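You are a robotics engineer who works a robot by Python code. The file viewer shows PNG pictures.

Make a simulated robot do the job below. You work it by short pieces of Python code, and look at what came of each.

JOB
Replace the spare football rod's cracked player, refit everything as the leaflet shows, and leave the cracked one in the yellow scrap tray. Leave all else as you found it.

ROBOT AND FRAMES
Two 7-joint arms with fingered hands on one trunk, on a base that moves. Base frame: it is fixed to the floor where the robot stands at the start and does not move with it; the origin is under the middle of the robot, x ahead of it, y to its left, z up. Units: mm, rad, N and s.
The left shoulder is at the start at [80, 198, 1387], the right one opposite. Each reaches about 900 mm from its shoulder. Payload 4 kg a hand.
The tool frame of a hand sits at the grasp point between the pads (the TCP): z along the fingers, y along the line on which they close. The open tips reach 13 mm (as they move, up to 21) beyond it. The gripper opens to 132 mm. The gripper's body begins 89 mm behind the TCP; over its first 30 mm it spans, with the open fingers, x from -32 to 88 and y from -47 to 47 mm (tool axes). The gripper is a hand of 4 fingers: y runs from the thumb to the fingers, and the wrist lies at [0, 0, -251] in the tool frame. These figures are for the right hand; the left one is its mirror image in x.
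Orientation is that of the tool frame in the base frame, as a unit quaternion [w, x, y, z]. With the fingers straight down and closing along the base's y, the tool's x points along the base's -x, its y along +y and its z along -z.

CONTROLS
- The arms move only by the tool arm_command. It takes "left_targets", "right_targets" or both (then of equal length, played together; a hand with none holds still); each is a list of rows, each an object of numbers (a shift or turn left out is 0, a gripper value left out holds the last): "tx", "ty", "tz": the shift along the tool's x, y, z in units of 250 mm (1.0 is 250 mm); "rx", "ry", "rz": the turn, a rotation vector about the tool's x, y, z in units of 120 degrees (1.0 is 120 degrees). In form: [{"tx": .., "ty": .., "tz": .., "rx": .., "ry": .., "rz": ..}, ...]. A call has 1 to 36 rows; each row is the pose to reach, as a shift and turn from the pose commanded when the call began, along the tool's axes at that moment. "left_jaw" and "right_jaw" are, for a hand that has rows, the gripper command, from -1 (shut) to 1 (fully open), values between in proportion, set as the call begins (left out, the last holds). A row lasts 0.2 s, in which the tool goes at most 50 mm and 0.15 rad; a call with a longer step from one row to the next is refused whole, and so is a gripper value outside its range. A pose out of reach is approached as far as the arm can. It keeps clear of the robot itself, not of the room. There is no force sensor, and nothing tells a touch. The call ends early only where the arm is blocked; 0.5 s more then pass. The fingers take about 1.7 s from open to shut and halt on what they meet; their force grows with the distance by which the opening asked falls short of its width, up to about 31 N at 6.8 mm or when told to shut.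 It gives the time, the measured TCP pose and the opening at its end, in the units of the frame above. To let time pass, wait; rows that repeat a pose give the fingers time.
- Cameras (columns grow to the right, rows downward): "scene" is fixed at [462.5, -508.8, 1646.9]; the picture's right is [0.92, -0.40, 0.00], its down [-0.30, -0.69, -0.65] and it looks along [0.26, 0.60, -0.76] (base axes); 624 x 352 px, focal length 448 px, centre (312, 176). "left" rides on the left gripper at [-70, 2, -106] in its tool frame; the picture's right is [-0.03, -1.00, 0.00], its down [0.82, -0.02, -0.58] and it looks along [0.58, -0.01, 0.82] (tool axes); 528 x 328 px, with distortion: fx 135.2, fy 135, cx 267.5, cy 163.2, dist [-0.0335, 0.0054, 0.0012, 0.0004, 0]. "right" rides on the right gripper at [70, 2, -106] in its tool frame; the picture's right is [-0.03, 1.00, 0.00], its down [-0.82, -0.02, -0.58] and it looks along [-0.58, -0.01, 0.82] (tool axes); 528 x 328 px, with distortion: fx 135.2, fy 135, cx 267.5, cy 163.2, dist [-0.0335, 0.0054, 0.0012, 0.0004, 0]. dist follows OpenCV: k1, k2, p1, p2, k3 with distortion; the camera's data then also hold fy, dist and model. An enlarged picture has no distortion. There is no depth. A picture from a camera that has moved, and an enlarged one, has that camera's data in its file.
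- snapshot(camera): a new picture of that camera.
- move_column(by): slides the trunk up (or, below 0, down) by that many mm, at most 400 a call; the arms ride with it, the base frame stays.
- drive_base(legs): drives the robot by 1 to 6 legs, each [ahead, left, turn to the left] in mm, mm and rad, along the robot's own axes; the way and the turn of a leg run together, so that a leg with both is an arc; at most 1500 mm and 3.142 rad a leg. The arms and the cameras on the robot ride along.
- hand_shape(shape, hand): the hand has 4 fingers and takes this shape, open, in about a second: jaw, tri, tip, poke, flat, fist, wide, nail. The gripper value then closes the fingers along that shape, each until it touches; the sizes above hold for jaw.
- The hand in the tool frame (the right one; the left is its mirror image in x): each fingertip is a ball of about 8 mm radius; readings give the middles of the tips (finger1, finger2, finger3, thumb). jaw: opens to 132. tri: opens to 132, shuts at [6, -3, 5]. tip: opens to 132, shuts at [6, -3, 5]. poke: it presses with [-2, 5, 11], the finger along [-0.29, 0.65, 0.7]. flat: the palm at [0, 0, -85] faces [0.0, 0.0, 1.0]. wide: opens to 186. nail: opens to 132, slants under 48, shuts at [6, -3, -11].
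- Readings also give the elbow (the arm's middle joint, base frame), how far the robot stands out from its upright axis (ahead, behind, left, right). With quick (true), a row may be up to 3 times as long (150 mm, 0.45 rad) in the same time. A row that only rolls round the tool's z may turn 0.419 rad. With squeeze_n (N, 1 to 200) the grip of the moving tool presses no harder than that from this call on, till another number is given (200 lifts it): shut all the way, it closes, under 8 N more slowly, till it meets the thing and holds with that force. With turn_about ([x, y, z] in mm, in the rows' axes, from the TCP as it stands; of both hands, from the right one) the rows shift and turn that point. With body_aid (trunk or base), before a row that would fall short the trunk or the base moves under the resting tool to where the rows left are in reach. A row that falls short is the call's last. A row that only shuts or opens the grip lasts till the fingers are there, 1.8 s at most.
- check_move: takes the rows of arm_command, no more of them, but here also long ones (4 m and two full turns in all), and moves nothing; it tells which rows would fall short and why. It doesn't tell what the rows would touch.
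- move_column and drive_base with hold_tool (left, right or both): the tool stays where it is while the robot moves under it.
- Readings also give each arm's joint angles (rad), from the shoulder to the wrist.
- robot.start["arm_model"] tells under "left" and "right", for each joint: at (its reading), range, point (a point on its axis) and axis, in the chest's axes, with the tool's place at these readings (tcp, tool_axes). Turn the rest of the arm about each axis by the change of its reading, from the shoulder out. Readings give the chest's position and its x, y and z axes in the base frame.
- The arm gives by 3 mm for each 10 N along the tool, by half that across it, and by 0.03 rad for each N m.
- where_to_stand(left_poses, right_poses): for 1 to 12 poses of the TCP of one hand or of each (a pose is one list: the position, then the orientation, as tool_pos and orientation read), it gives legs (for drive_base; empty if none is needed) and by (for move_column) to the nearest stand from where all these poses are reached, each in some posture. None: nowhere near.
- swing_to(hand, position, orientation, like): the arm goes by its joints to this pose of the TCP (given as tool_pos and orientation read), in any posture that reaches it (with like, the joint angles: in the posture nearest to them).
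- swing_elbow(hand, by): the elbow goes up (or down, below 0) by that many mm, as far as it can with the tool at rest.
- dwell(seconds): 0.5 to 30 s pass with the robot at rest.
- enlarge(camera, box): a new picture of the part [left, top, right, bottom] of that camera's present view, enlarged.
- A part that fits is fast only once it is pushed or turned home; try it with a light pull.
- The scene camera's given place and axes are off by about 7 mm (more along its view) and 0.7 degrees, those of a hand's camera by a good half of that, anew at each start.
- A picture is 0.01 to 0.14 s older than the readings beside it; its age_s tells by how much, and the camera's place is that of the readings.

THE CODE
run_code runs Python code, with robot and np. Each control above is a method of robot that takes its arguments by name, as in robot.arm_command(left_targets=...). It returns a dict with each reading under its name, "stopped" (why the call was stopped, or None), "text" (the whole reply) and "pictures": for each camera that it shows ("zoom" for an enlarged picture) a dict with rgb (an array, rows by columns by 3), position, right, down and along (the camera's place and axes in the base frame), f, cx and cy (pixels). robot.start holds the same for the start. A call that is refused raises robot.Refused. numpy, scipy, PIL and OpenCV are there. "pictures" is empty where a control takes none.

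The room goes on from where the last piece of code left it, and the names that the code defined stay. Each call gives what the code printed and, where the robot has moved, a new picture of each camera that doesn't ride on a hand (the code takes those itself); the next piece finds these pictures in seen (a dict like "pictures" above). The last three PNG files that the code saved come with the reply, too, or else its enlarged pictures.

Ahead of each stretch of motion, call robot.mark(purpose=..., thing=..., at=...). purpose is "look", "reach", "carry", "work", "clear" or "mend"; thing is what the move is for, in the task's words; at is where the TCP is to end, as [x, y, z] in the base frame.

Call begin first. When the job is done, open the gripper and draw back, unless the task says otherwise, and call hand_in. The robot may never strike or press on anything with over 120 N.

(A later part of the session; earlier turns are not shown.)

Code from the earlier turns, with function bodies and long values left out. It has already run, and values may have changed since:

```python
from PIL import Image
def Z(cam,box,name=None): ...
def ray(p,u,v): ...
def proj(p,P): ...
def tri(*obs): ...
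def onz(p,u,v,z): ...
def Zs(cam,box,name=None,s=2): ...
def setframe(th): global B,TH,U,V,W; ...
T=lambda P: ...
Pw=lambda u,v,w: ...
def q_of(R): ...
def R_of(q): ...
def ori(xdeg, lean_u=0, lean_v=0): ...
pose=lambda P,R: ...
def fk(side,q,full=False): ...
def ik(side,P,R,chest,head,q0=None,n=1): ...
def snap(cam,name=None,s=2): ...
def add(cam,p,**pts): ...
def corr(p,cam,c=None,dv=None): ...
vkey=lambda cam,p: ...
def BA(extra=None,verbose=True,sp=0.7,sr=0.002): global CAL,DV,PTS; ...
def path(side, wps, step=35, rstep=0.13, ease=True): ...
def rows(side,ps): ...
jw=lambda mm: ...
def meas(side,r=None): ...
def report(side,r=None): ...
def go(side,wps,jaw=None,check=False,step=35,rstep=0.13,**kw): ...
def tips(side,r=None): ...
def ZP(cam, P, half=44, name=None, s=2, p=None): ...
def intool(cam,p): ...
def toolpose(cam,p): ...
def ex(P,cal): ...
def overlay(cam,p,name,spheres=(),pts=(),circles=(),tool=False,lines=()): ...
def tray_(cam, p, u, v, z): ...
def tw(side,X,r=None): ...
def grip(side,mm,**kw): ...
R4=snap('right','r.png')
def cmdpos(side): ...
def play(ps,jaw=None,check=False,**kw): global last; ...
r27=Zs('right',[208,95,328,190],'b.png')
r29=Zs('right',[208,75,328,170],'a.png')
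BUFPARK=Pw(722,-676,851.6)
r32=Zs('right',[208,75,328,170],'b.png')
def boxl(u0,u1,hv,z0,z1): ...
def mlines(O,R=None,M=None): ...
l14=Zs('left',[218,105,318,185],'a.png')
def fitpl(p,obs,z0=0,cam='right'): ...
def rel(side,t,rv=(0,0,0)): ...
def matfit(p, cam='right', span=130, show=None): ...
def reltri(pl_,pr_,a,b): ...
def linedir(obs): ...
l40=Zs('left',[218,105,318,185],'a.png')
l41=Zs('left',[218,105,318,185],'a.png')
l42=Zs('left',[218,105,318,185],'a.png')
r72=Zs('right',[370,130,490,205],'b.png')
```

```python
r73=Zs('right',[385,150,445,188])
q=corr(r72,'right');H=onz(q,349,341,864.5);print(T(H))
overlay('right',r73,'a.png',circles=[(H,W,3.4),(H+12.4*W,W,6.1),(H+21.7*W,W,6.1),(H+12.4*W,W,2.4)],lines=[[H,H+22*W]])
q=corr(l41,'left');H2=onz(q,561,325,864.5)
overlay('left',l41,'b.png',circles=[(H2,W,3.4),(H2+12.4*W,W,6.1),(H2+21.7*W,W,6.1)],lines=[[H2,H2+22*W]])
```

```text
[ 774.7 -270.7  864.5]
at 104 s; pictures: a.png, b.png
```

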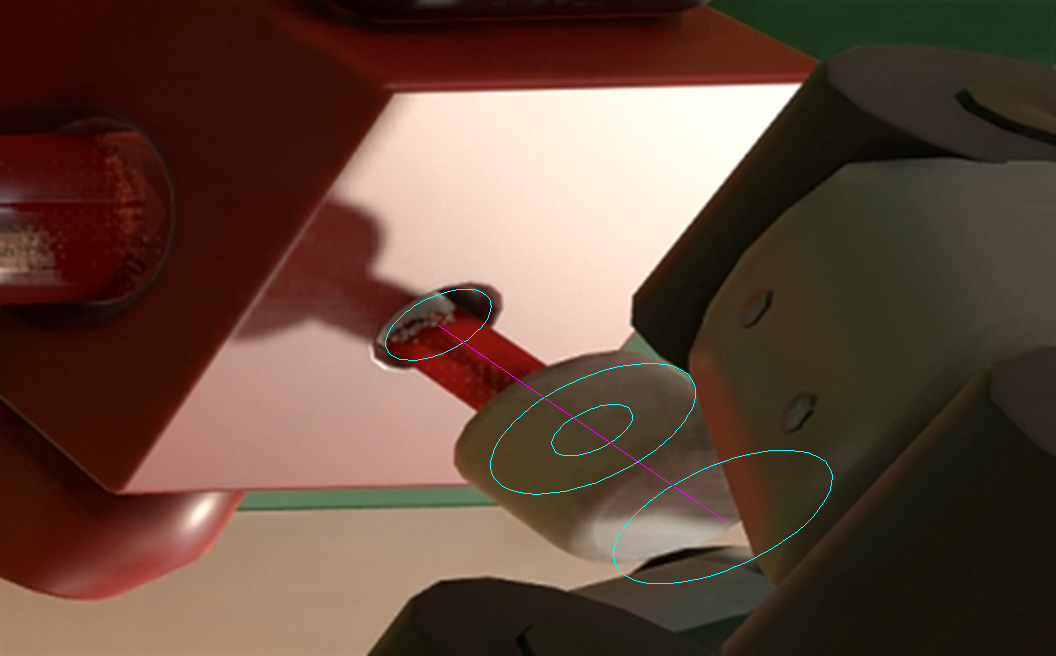

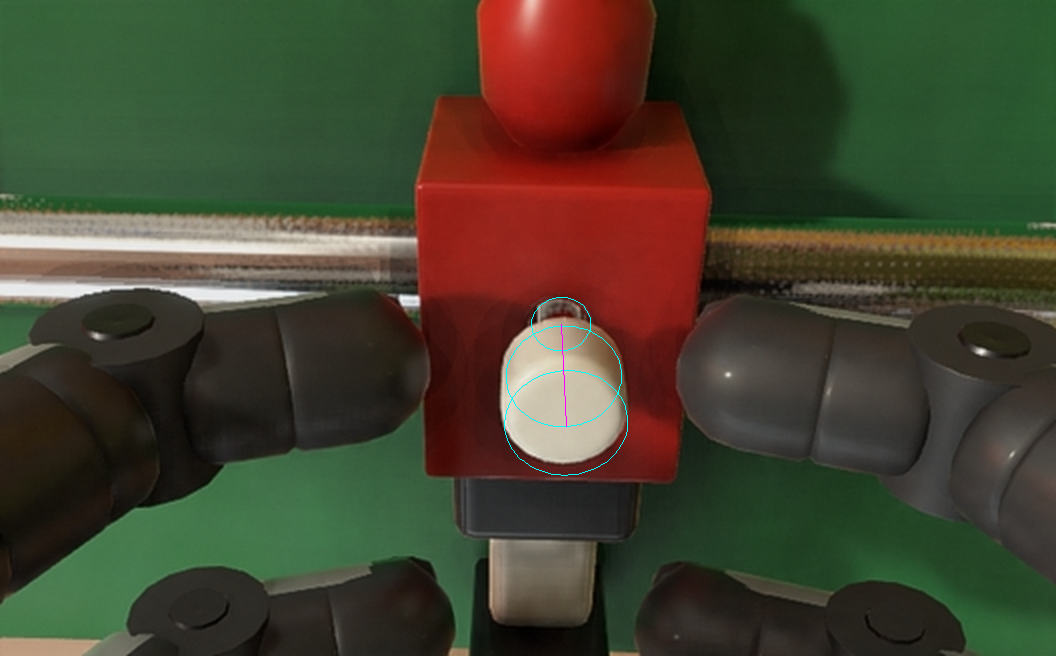

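```python
go('left',[(Pw(757.6,-270,883),None,5),(Pw(757.6,-270,872),None,2.8)])
l43=Zs('left',[218,105,318,185],'a.png');r74=Zs('right',[370,130,490,205],'b.png')
print(T(toolpose('left',l43)[0]))
```

```text
left cmd [ 757.6 -270.   872. ] meas-cmd [ 0.1 -0.6  3.2] fk-cmd [-0.3  0.9  4.6] rot [ 0.37 -0.63 -0.35] w 0.1 stopped None
   tips [[-18.0, 4.0, -11.8], [17.8, 5.1, -11.6], [17.7, -4.4, -10.9], [-18.8, -6.4, -11.9]] q [-0.284, -0.717, 1.068, 1.548, 2.206, 2.421, -2.239] chestz 1335.3
['t: 105.2']
[ 757.6 -269.9  875.3]
at 105 s; pictures: scene, a.png, b.png
```

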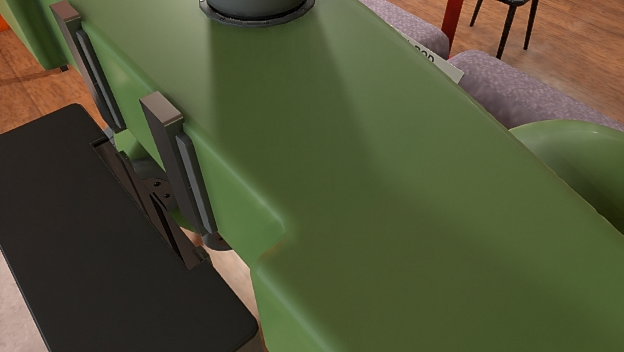

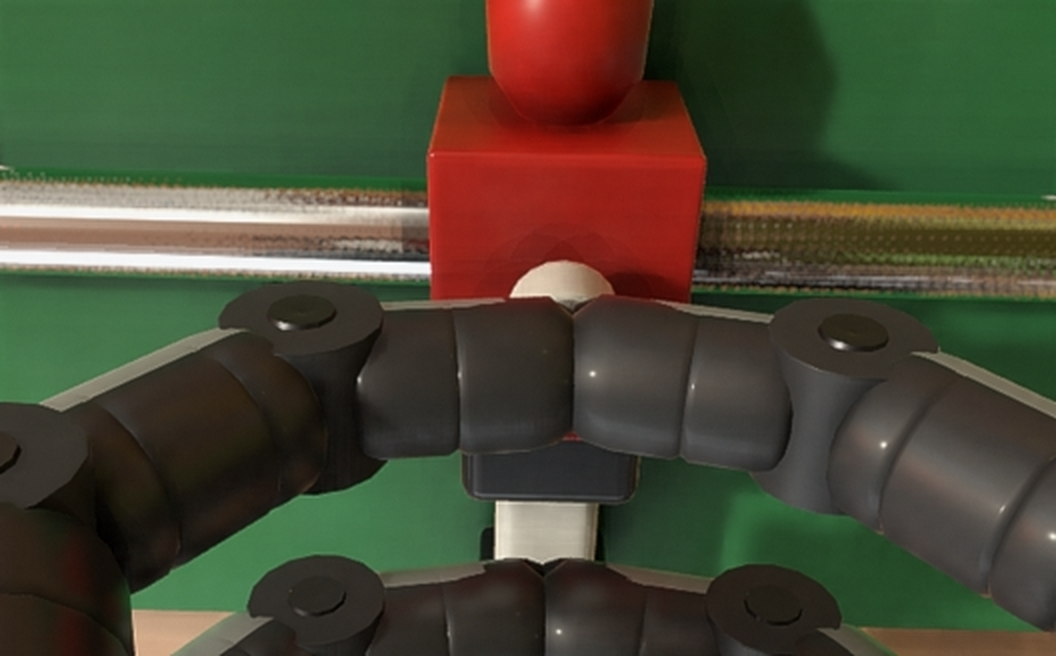

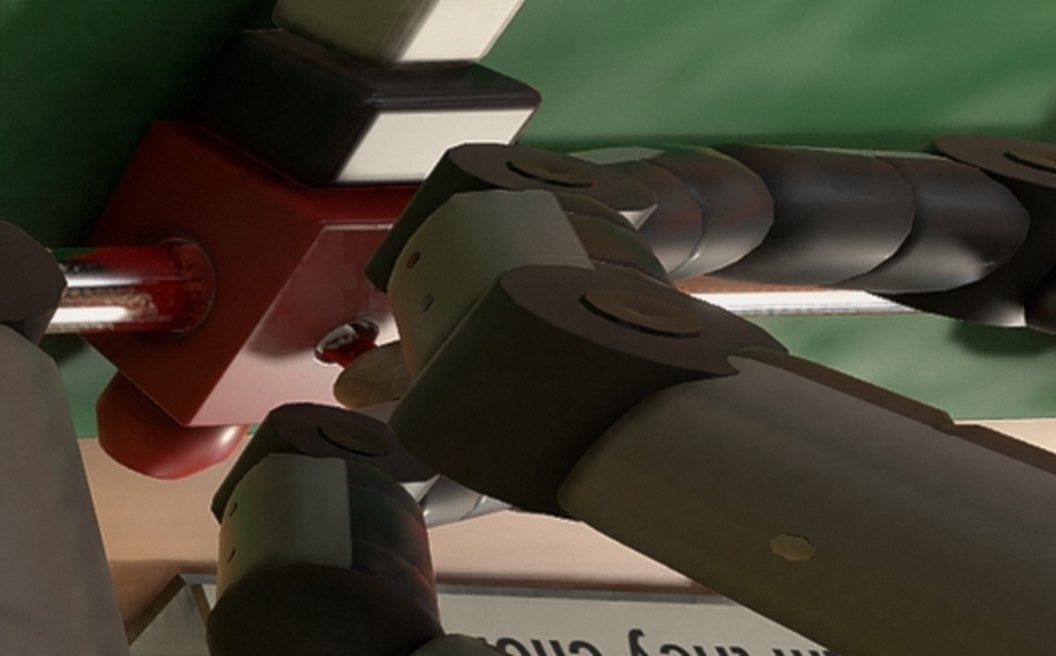

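```python
go('left',[(Pw(757.6,-270.3,861),None,2.8)])
l44=Zs('left',[218,105,318,185],'a.png');r75=Zs('right',[370,130,490,205],'b.png');r76=Zs('right',[385,150,445,188],'c.png')
print(T(toolpose('left',l44)[0]))
```

```text
left cmd [ 757.6 -270.3  861. ] meas-cmd [1.2 0.  8.1] fk-cmd [-0.7  1.4  6.9] rot [ 0.43 -0.99 -0.23] w 0.1 stopped None
   tips [[-17.9, 4.2, -12.3], [17.8, 5.1, -11.6], [17.7, -4.4, -10.9], [-19.4, -5.3, -13.3]] q [-0.284, -0.702, 1.033, 1.552, 2.232, 2.382, -2.211] chestz 1334.4
['t: 106.1']
[ 758.4 -270.1  868.2]
at 106 s; pictures: scene, a.png, b.png, c.png
```

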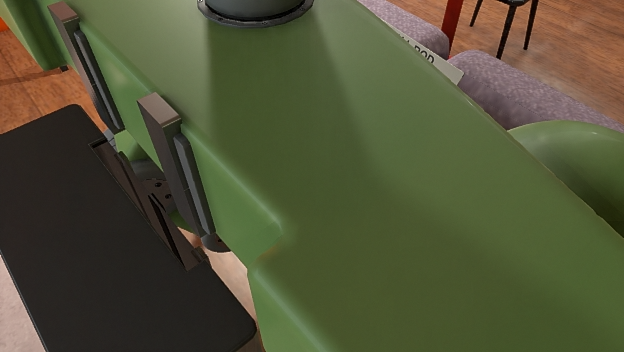

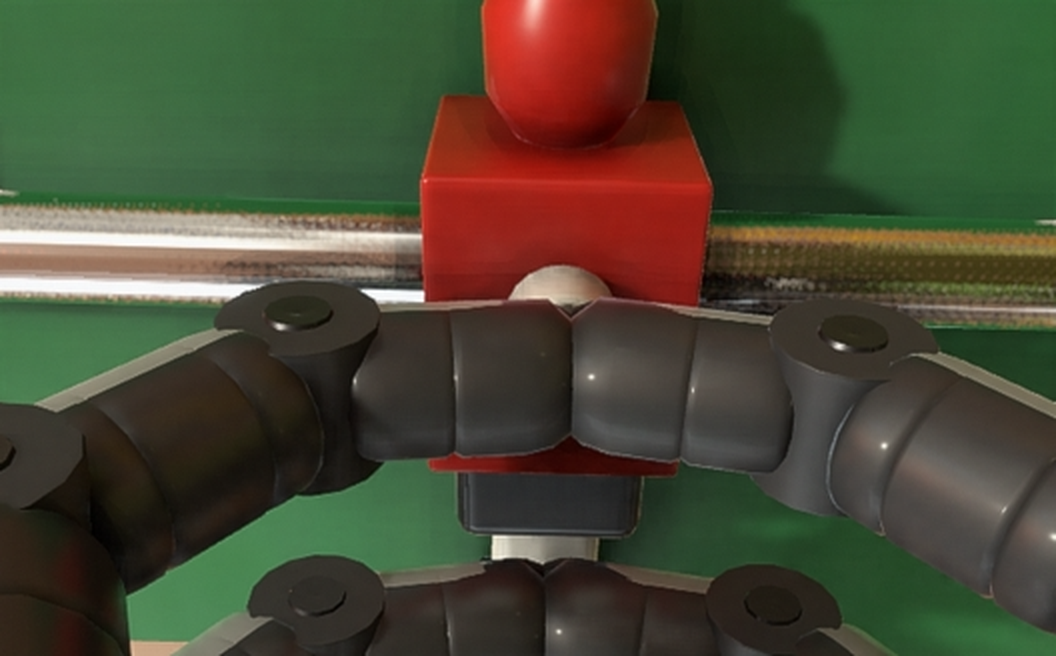

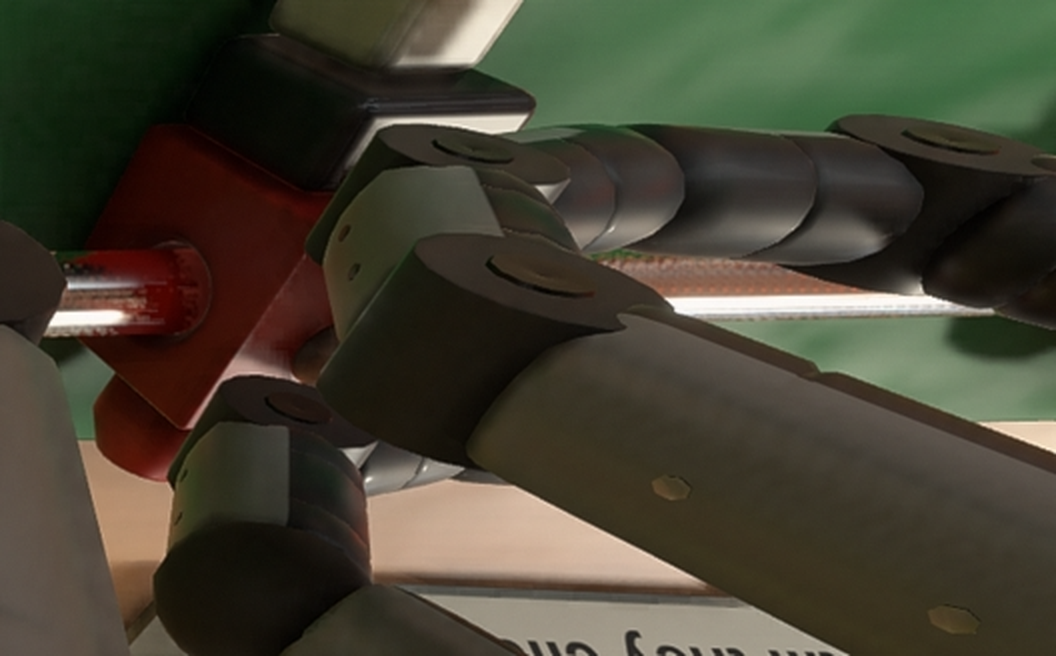

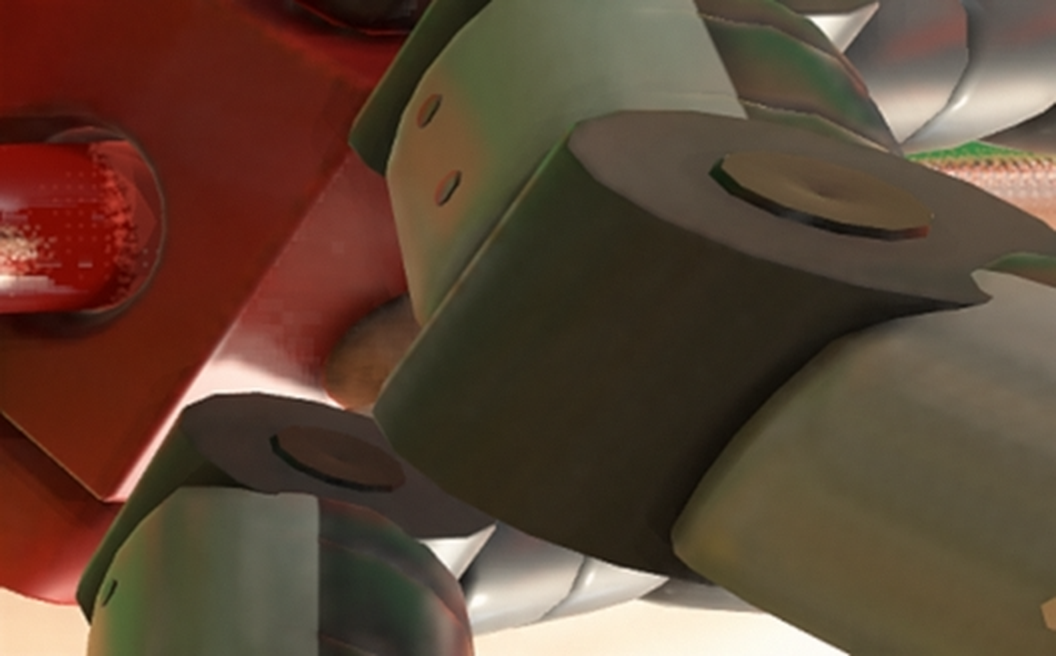

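```python
q=corr(r76,'right');A_=onz(q,107,501,864.5);q0=corr(r73,'right');A0=onz(q0,120,492,864.5);H0=onz(q0,438,326,864.5)
H=A_+(H0-A0);print(T(H0-A0))
overlay('right',r76,'a.png',circles=[(H,W,6.3),(H+2*W,W,6.3)],pts=[A_])
q=corr(l44,'left');Bq=onz(q,422,180,864.5);Aq=onz(q,712,183,864.5)
q1=corr(l14,'left');B1_=onz(q1,410,192,864.5);A1_=onz(q1,714,197,864.5)
print('seated ref: base edge from back edge',T(onz(q1,556,290,864.5)-(B1_+A1_)/2),' now',T(onz(q,563,264,864.5)-(Bq+Aq)/2))
```

```text
[-16.5  15.5   0. ]
seated ref: base edge from back edge [-10.8   0.2   0. ]  now [-9.6 -0.   0. ]
at 106 s; pictures: a.png
```

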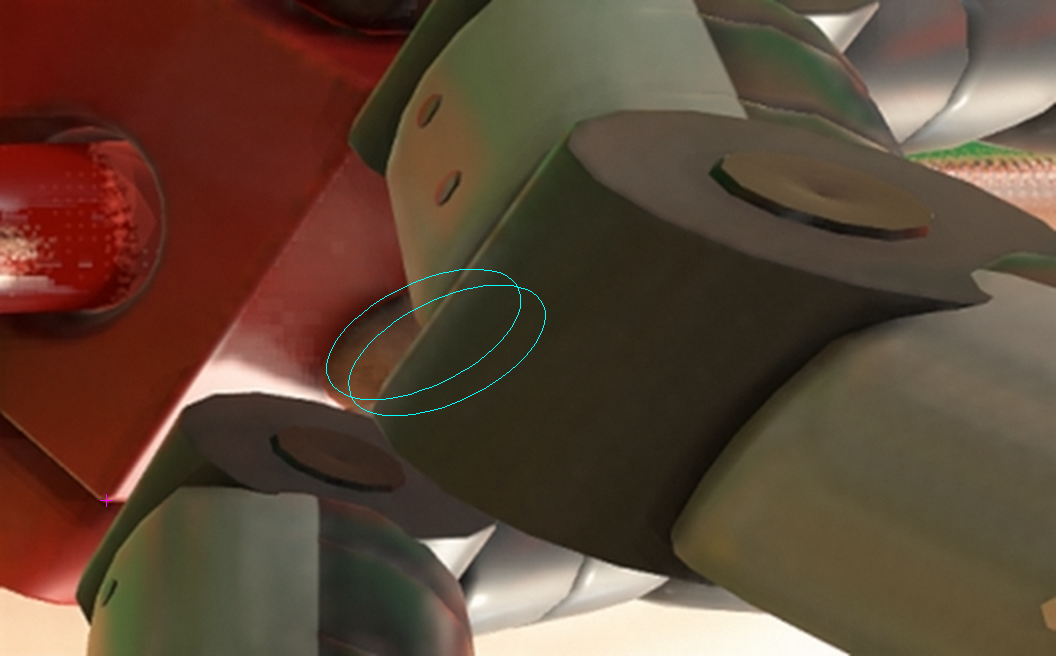

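```python
go('left',[(Pw(757.6,-270.3,858.5),None,2.5),(Pw(757.6,-270.3,858.4),None,2.5),(Pw(757.6,-270.3,876),None,9),(Pw(760,-266,903),None,14)])
r77=Zs('right',[385,150,445,188],'a.png');l45=Zs('left',[238,105,298,150],'b.png');r78=Zs('right',[370,130,490,205],'c.png')
```

```text
left cmd [ 760. -266.  903.] meas-cmd [-0.6  1.8  0. ] fk-cmd [-1.7  1.5  0.2] rot [ 0.21 -0.15 -0.23] w 0.1 stopped None
   tips [[-18.0, 3.4, -11.8], [17.8, 5.1, -11.6], [17.7, -4.4, -10.9], [-18.4, -7.1, -11.7]] q [-0.262, -0.766, 1.196, 1.517, 2.126, 2.531, -2.344] chestz 1334.5
['t: 107.8']
at 108 s; pictures: scene, a.png, b.png, c.png
```

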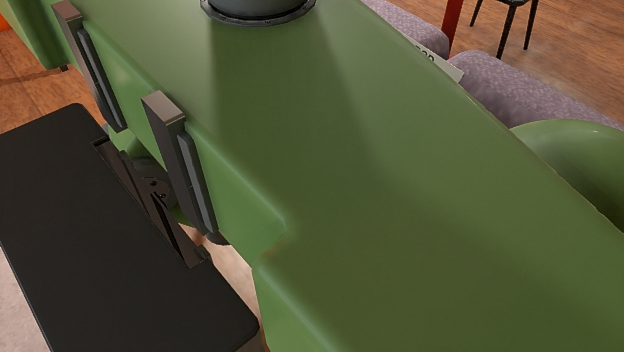

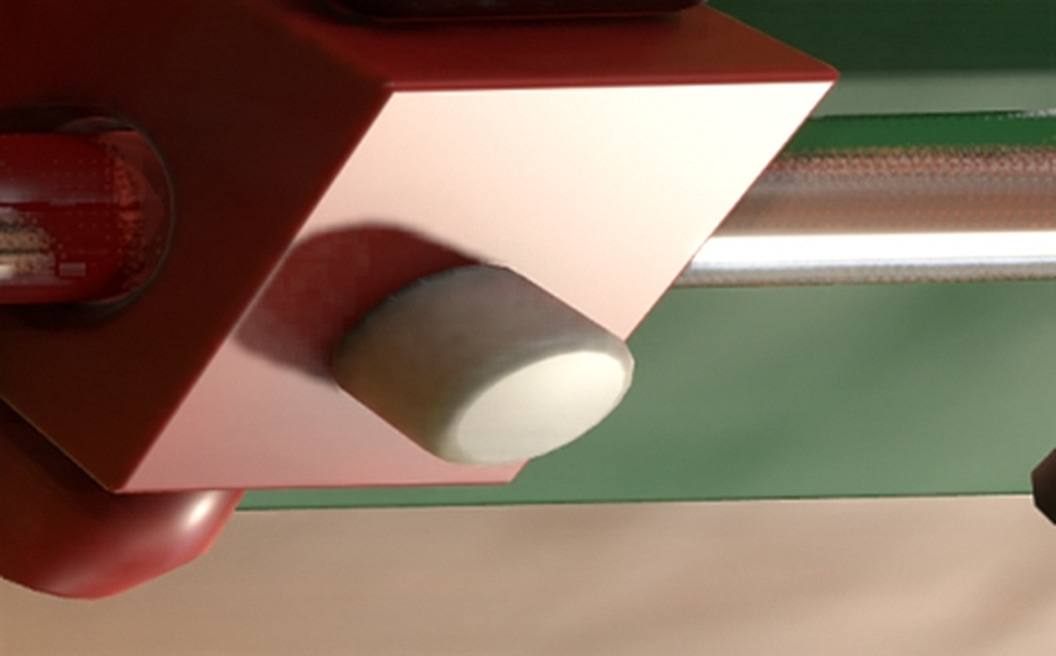

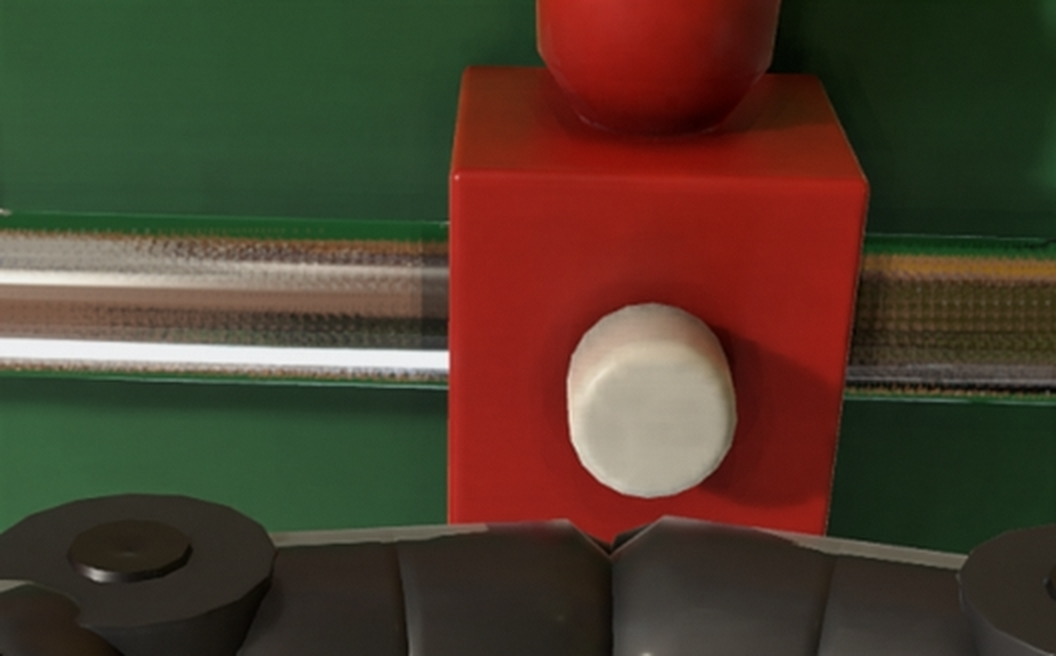

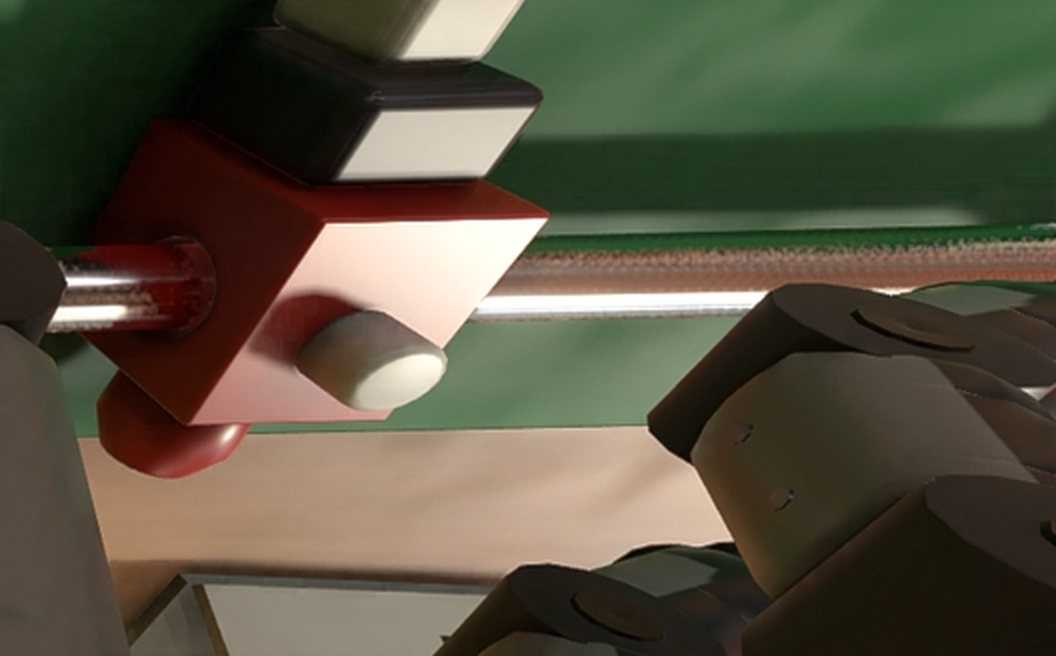

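```python
print('head top above back corners',reltri(l45,r77,((869,182),(117,491)),((652,425),(544,403))))
print('other corner',reltri(l45,r77,((454,177),(511,483)),((652,425),(544,403))))
print('original',T(PTS['pin']-PTS['A']),T(PTS['pin']-PTS['Bc']),'player2',T(PTS['pin2']-PTS['A2']))
```

```text
head top above back corners (array([ 791.7, -286.5,  865. ]), array([-16. ,  15.8,   9. ]), [0.3, 0.3], [0.3, 0.3])
other corner (array([ 791.4, -255.3,  865.1]), array([-15.7, -15.4,   8.9]), [0.5, 0.5], [0.3, 0.3])
original [-16.6  15.7   8.9] [-16.5 -15.6   9.2] player2 [-16.4  16.    9.3]
at 108 s; pictures: none, as the robot has not moved
```

```python
robot.mark(purpose='reach',thing='buffer (left hand clears the pin)',at=[float(x) for x in BUFPARK])
pr=path('right',[(Pw(723,-668,888),ori(93),40),(Pw(722,-676,872),ori(90),18)],rstep=0.14)
pl=path('left',[(Pw(800,-120,912),None,20)])
play({'right':pr,'left':pl},{'left':jw(48),'right':jw(41)})
r79=Zs('right',[208,75,328,170],'a.png')
```

```text
right cmd [ 722. -676.  872.] meas-cmd [-1.2 -0.5  0.3] fk-cmd [-1.9 -1.4 -0.4] rot [-0.07  0.09  0.02] w 40.2 stopped None
   tips [[17.9, 27.7, 5.3], [-18.6, 28.0, 5.9], [-18.3, -28.1, 4.8], [17.6, -27.2, 6.4]] q [0.367, -0.545, 0.571, 1.988, 1.99, 2.702, 1.642] chestz 1335.2
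left cmd [ 800. -120.  912.] meas-cmd [-0.3 -1.4  0.9] fk-cmd [-1.5 -1.5  0.1] rot [ 0.32 -0.16 -0.23] w 48.7 stopped None
   tips [[-18.2, 32.5, -10.0], [18.1, 31.7, -10.1], [18.0, -32.7, -10.5], [-18.9, -32.4, -9.9]] q [0.215, -0.668, 1.312, 1.283, 2.164, 2.482, -2.784] chestz 1335.2
['t: 111.0']
at 111 s; pictures: scene, a.png
```

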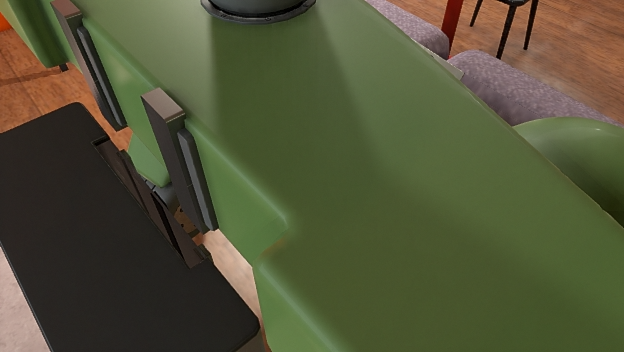

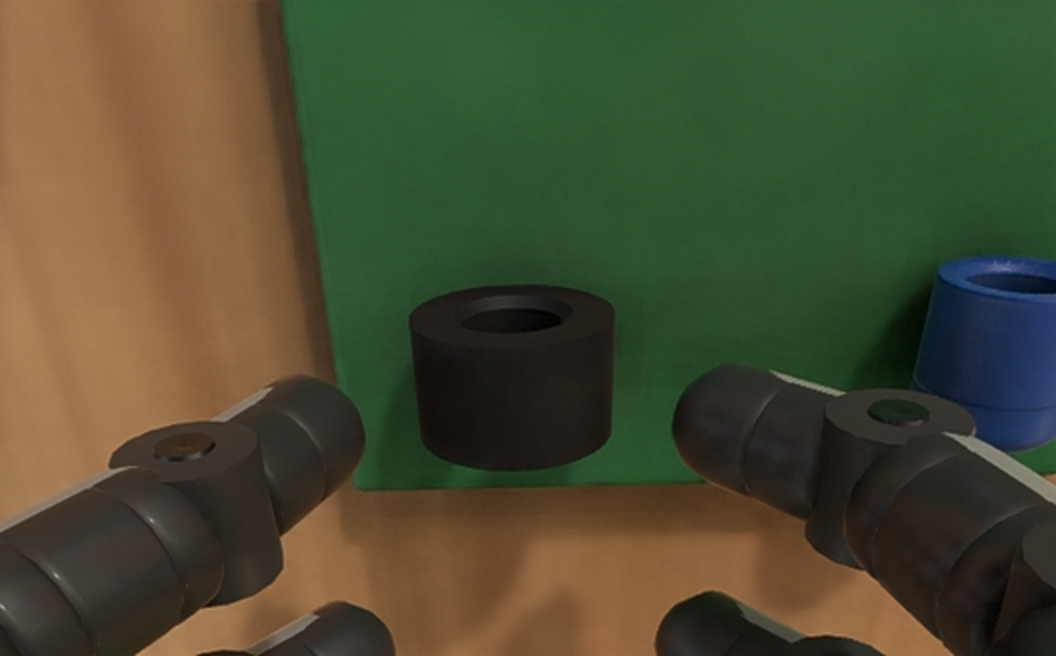

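```python
go('right',[(Pw(722,-675.6,852.3),None,10)])
r80=Zs('right',[208,75,328,170],'a.png');Image.fromarray(r32['rgb']).save('b.png')
```

```text
right cmd [ 722.  -675.6  852.3] meas-cmd [-0.7 -0.2 -0.6] fk-cmd [-2.2 -1.1 -0.6] rot [-0.23  0.12  0.18] w 40.2 stopped None
   tips [[17.9, 27.7, 5.3], [-18.6, 28.0, 5.9], [-18.3, -28.1, 4.8], [17.6, -27.2, 6.4]] q [0.363, -0.494, 0.449, 2.014, 2.084, 2.588, 1.742] chestz 1335.2
['t: 111.7']
at 112 s; pictures: scene, a.png, b.png
```

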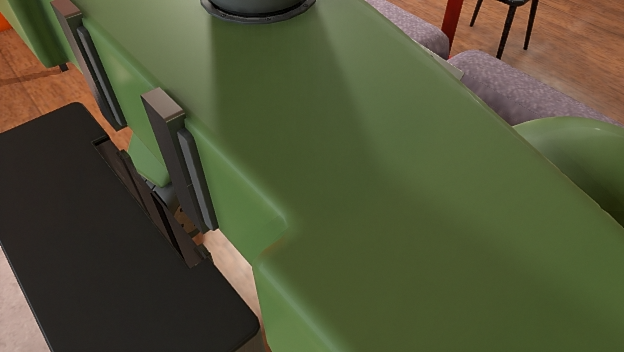

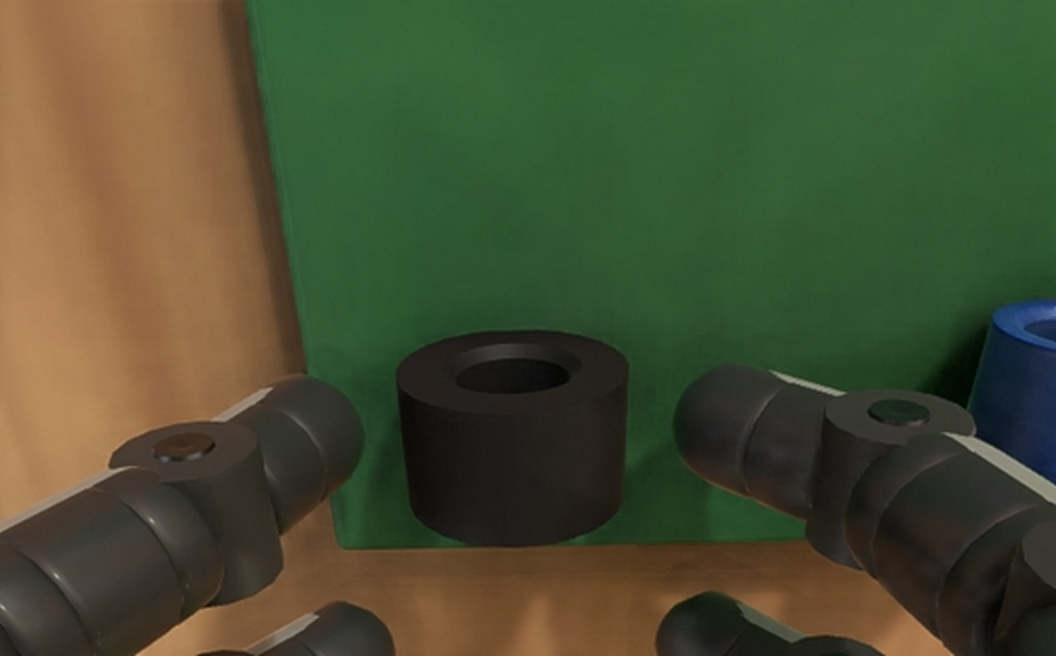

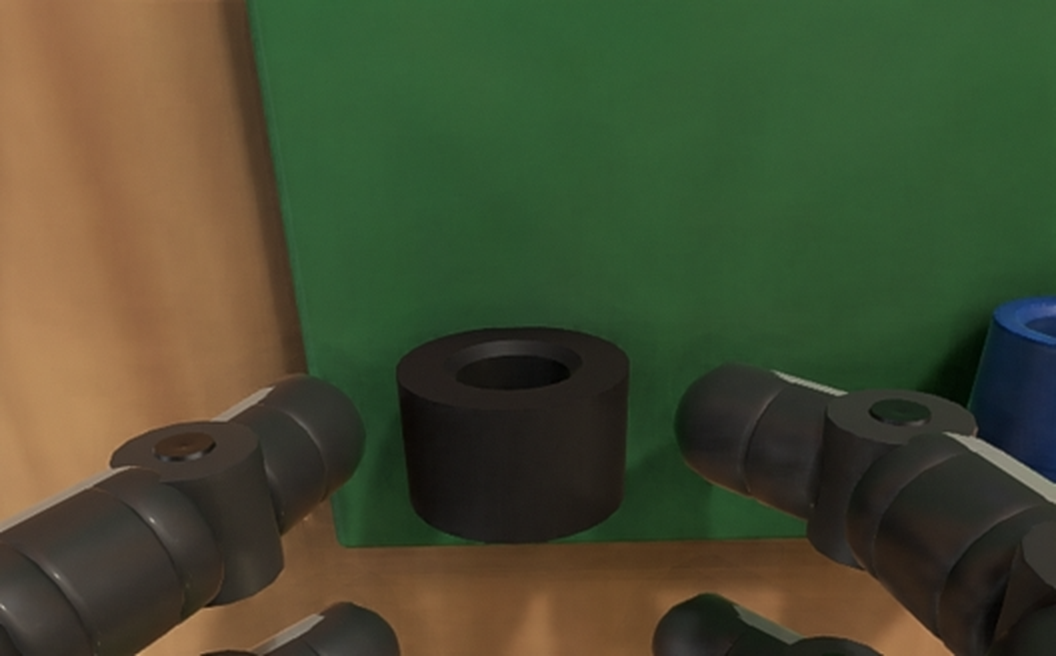

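```python
grip('right',24,squeeze_n=8)
r81=Zs('right',[208,75,328,170],'b.png')
robot.mark(purpose='carry',thing='buffer to the end of the rod',at=[float(x) for x in Pw(775.7,-608,854)])
go('right',[(Pw(722,-675,858),None,3),(Pw(730,-645,862),None,30),(Pw(755,-620,860),None,26),(Pw(775.7,-612,853.8),None,12)])
r82=Zs('right',[208,75,328,170],'a.png');Image.fromarray(r29['rgb']).save('c.png')
R15=snap('right');print(matfit(R15,span=90),matfit(R4,span=90))
```

```text
right cmd [ 722.  -675.6  852.3] meas-cmd [-0.7 -0.4 -0.3] fk-cmd [-1.7 -1.2  0.4] rot [-0.25 -0.05  0.18] w 23.2 stopped None
   tips [[18.5, 21.1, 4.6], [-18.1, 9.7, 2.4], [-18.8, -12.5, 2.2], [16.9, -20.3, 5.3]] q [0.363, -0.494, 0.45, 2.016, 2.084, 2.588, 1.742] chestz 1335.2
['t: 113.0']
right cmd [ 775.7 -612.   853.8] meas-cmd [-0.5  0.4  1.2] fk-cmd [-1.2 -0.2 -0.4] rot [ 0.07 -0.09  0.11] w 24.4 stopped None
   tips [[18.3, 22.6, 4.7], [-17.7, 16.0, 4.2], [-18.3, -18.7, 5.2], [16.9, -20.3, 5.3]] q [0.086, -0.342, 0.412, 1.925, 2.04, 2.646, 1.97] chestz 1335.2
['t: 115.3']
('tool u,z', array([776.86, 854.24]), 'yaw mrad', np.float64(0.4), 'n', [37, 31], 'rms', np.float64(0.13), 'read', array([ 776.5, -611.6,  855.4])) ('tool u,z', array([776.29, 854.92]), 'yaw mrad', np.float64(1.7), 'n', [37, 30], 'rms', np.float64(0.14), 'read', array([ 775.4, -581.9,  855.2]))
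at 115 s; pictures: scene, b.png, a.png, c.png
```

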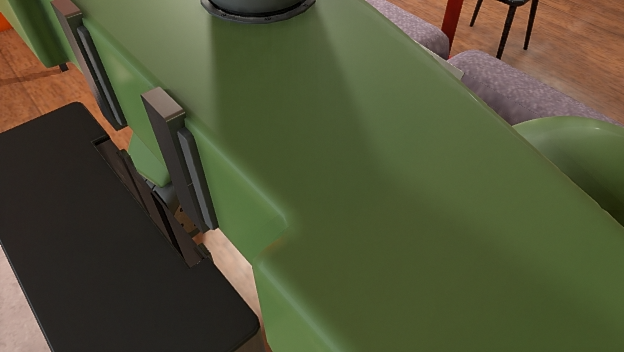

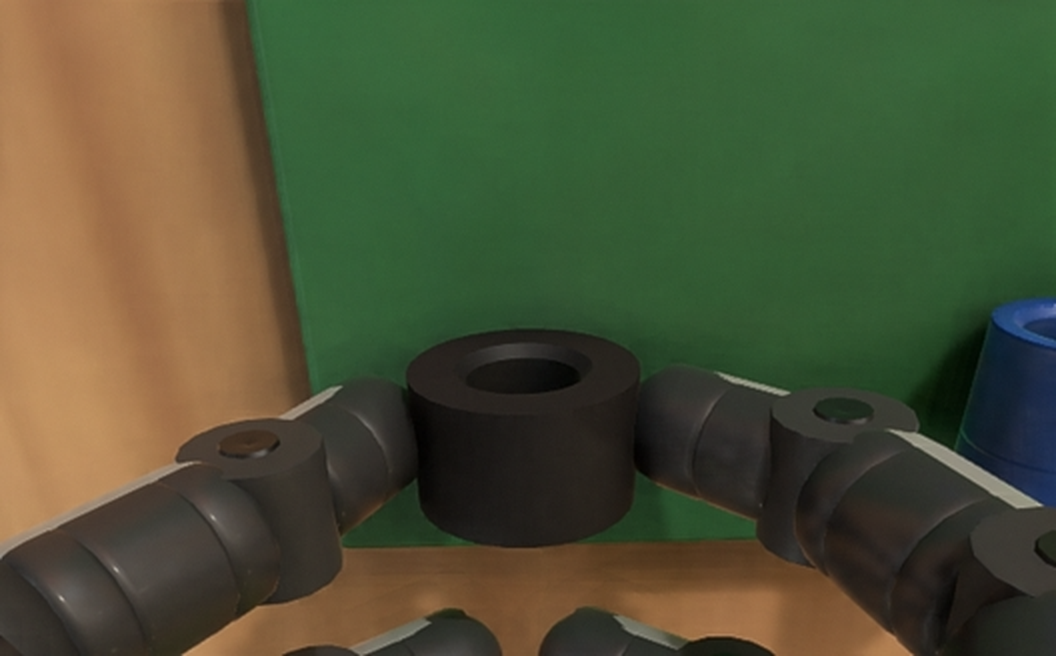

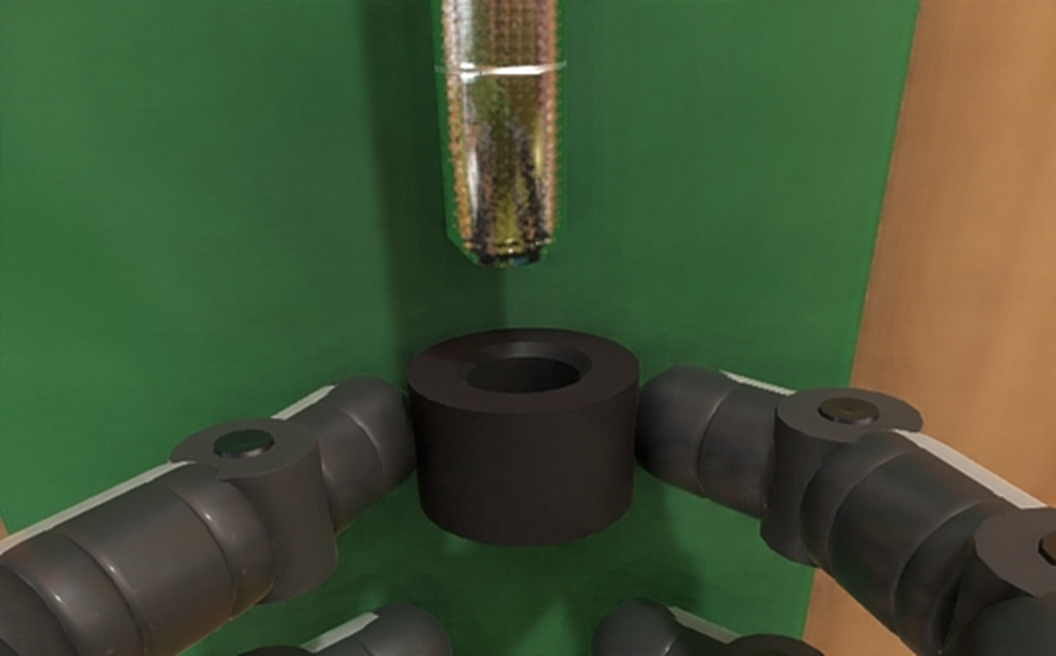

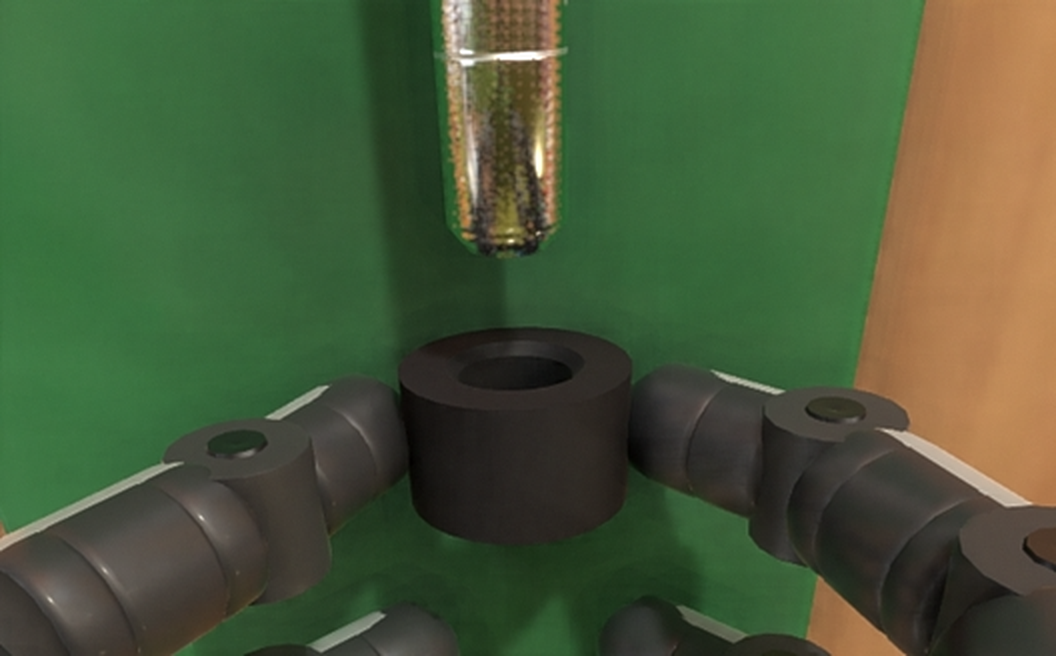

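```python
robot.mark(purpose='work',thing='buffer: slide it on till it touches the player',at=[float(x) for x in Pw(774.6,-313,853.6)])
go('right',[(Pw(774.3,-605,853.9),None,7),(Pw(774.3,-585,853.9),None,4),(Pw(774.3,-560,853.9),None,8.5)])
r83=Zs('right',[208,75,328,170],'a.png')
```

```text
right cmd [ 774.3 -560.   853.9] meas-cmd [0.3 0.5 0.2] fk-cmd [-2.2  0.9  0.5] rot [-0.02 -0.16  0.11] w 23.2 stopped None
   tips [[18.3, 22.6, 4.7], [-17.8, 16.8, 4.6], [-18.3, -18.7, 5.2], [18.6, -20.2, 6.0]] q [-0.096, -0.323, 0.377, 1.946, 2.026, 2.662, 2.14] chestz 1336.6
['t: 117.8']
at 118 s; pictures: scene, a.png
```

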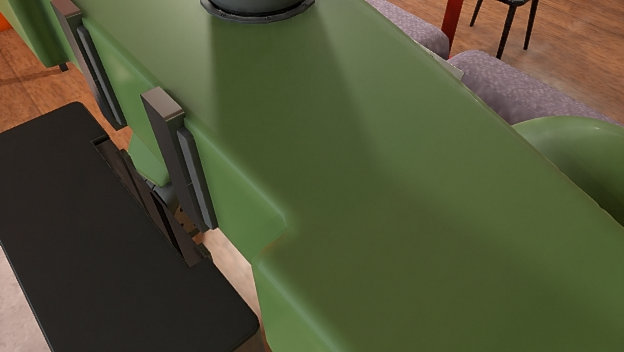

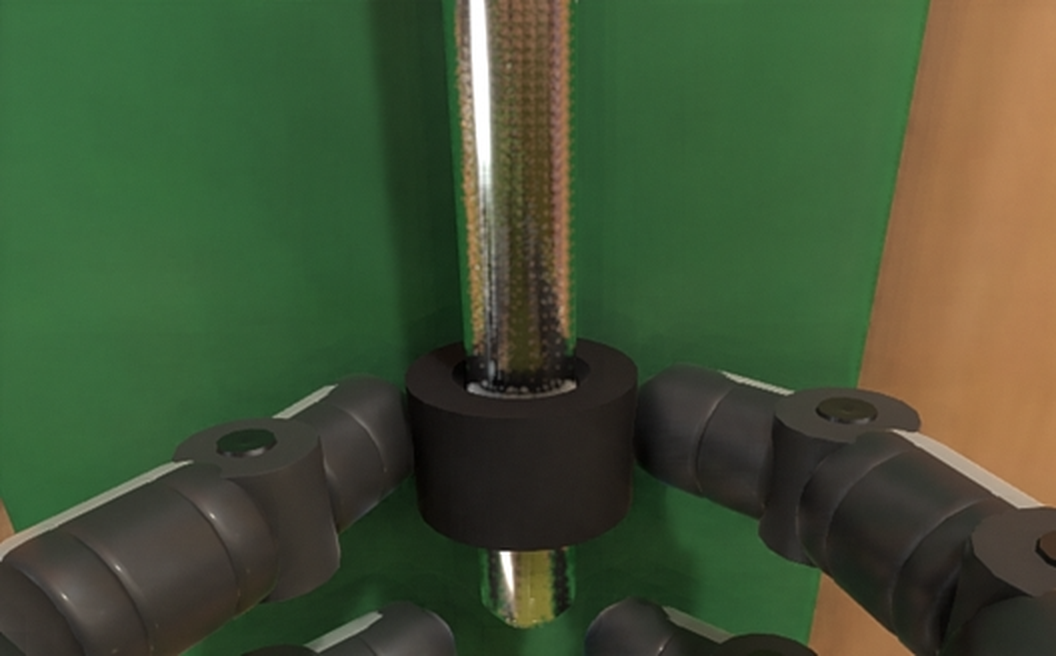

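```python
go('right',[(Pw(774.7,-345,853.8),None,27),(Pw(774.8,-325,853.7),None,20),(Pw(774.8,-313.3,853.7),None,4)])
r84=Zs('right',[208,95,328,190],'a.png');Image.fromarray(r27['rgb']).save('b.png');l46=ZP('left',Pw(775,-285,855),44,'c.png')
```

```text
right cmd [ 774.8 -313.3  853.7] meas-cmd [-1.  -0.7  0.6] fk-cmd [-1.5 -0.7 -0.2] rot [-0.02 -0.16  0.11] w 23.6 stopped None
   tips [[18.2, 21.7, 6.4], [-17.8, 18.4, 4.3], [-18.6, -20.6, 4.6], [18.6, -20.2, 6.0]] q [-0.759, 0.113, 0.173, 1.689, 2.075, 2.601, 2.854] chestz 1336.1
['t: 121.4']
at 121 s; pictures: scene, a.png, b.png, c.png
```

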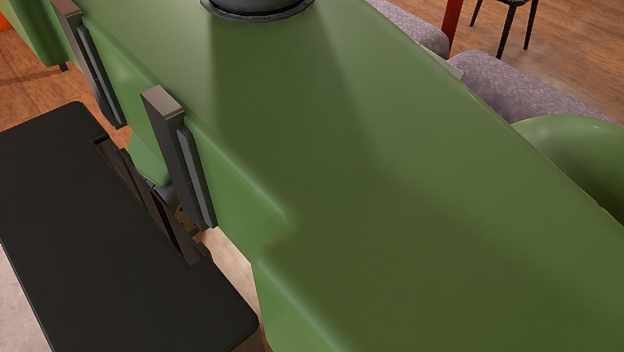

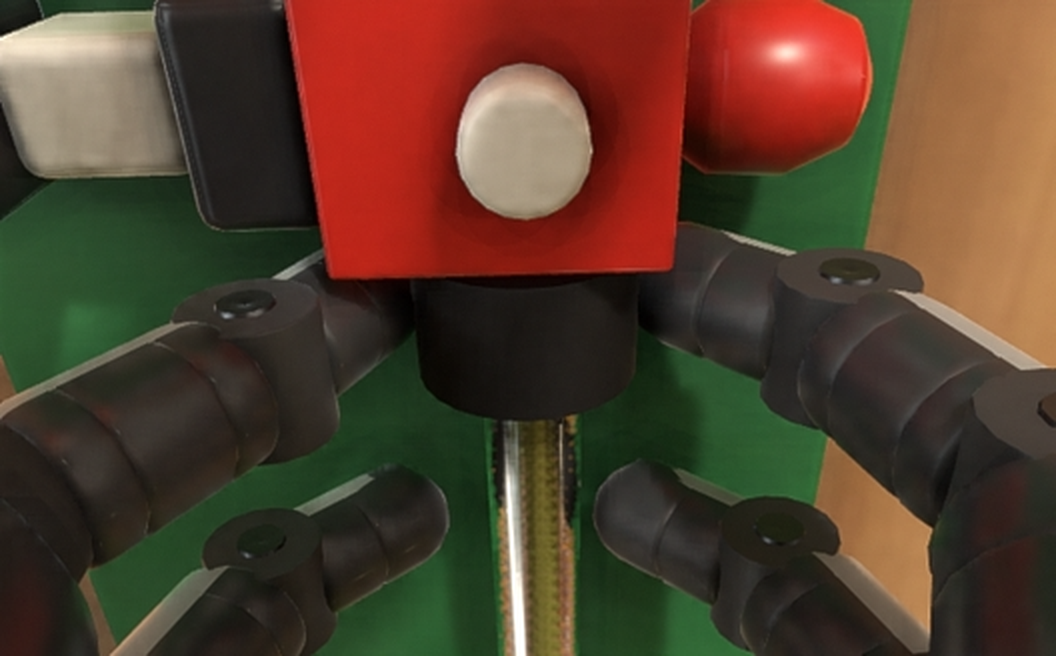

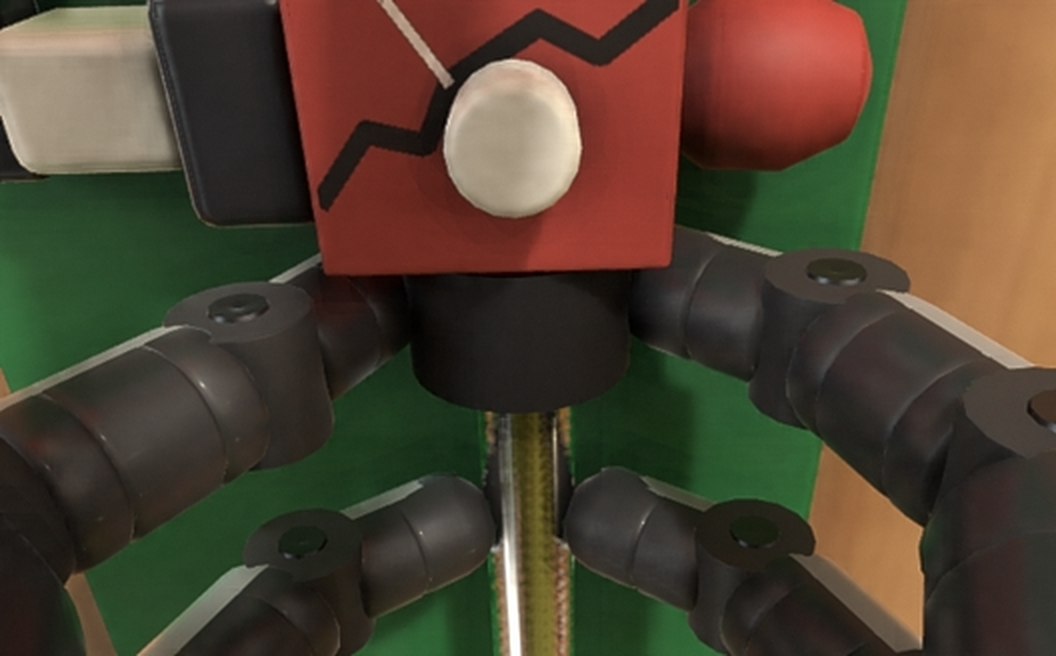

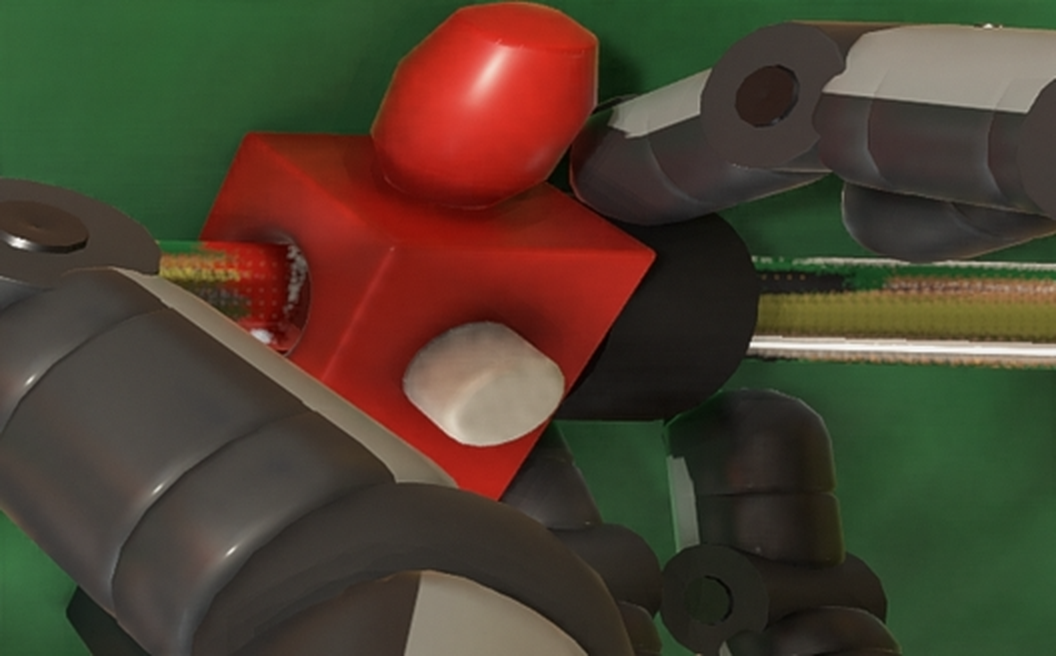

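```python
go('right',[(Pw(774.8,-310.8,853.7),None,1.3)])
r85=Zs('right',[208,95,328,190],'a.png')
r86=Zs('right',[240,115,300,160],'b.png')
```

```text
right cmd [ 774.8 -310.8  853.7] meas-cmd [-0.3 -0.6  0.2] fk-cmd [-0.8 -0.4 -0.1] rot [0.   0.   0.11] w 23.6 stopped None
   tips [[18.2, 21.7, 6.4], [-17.8, 18.4, 4.3], [-18.6, -20.6, 4.6], [18.6, -20.2, 6.0]] q [-0.763, 0.122, 0.169, 1.682, 2.08, 2.595, 2.861] chestz 1336.1
['t: 122.1']
at 122 s; pictures: scene, a.png, b.png
```

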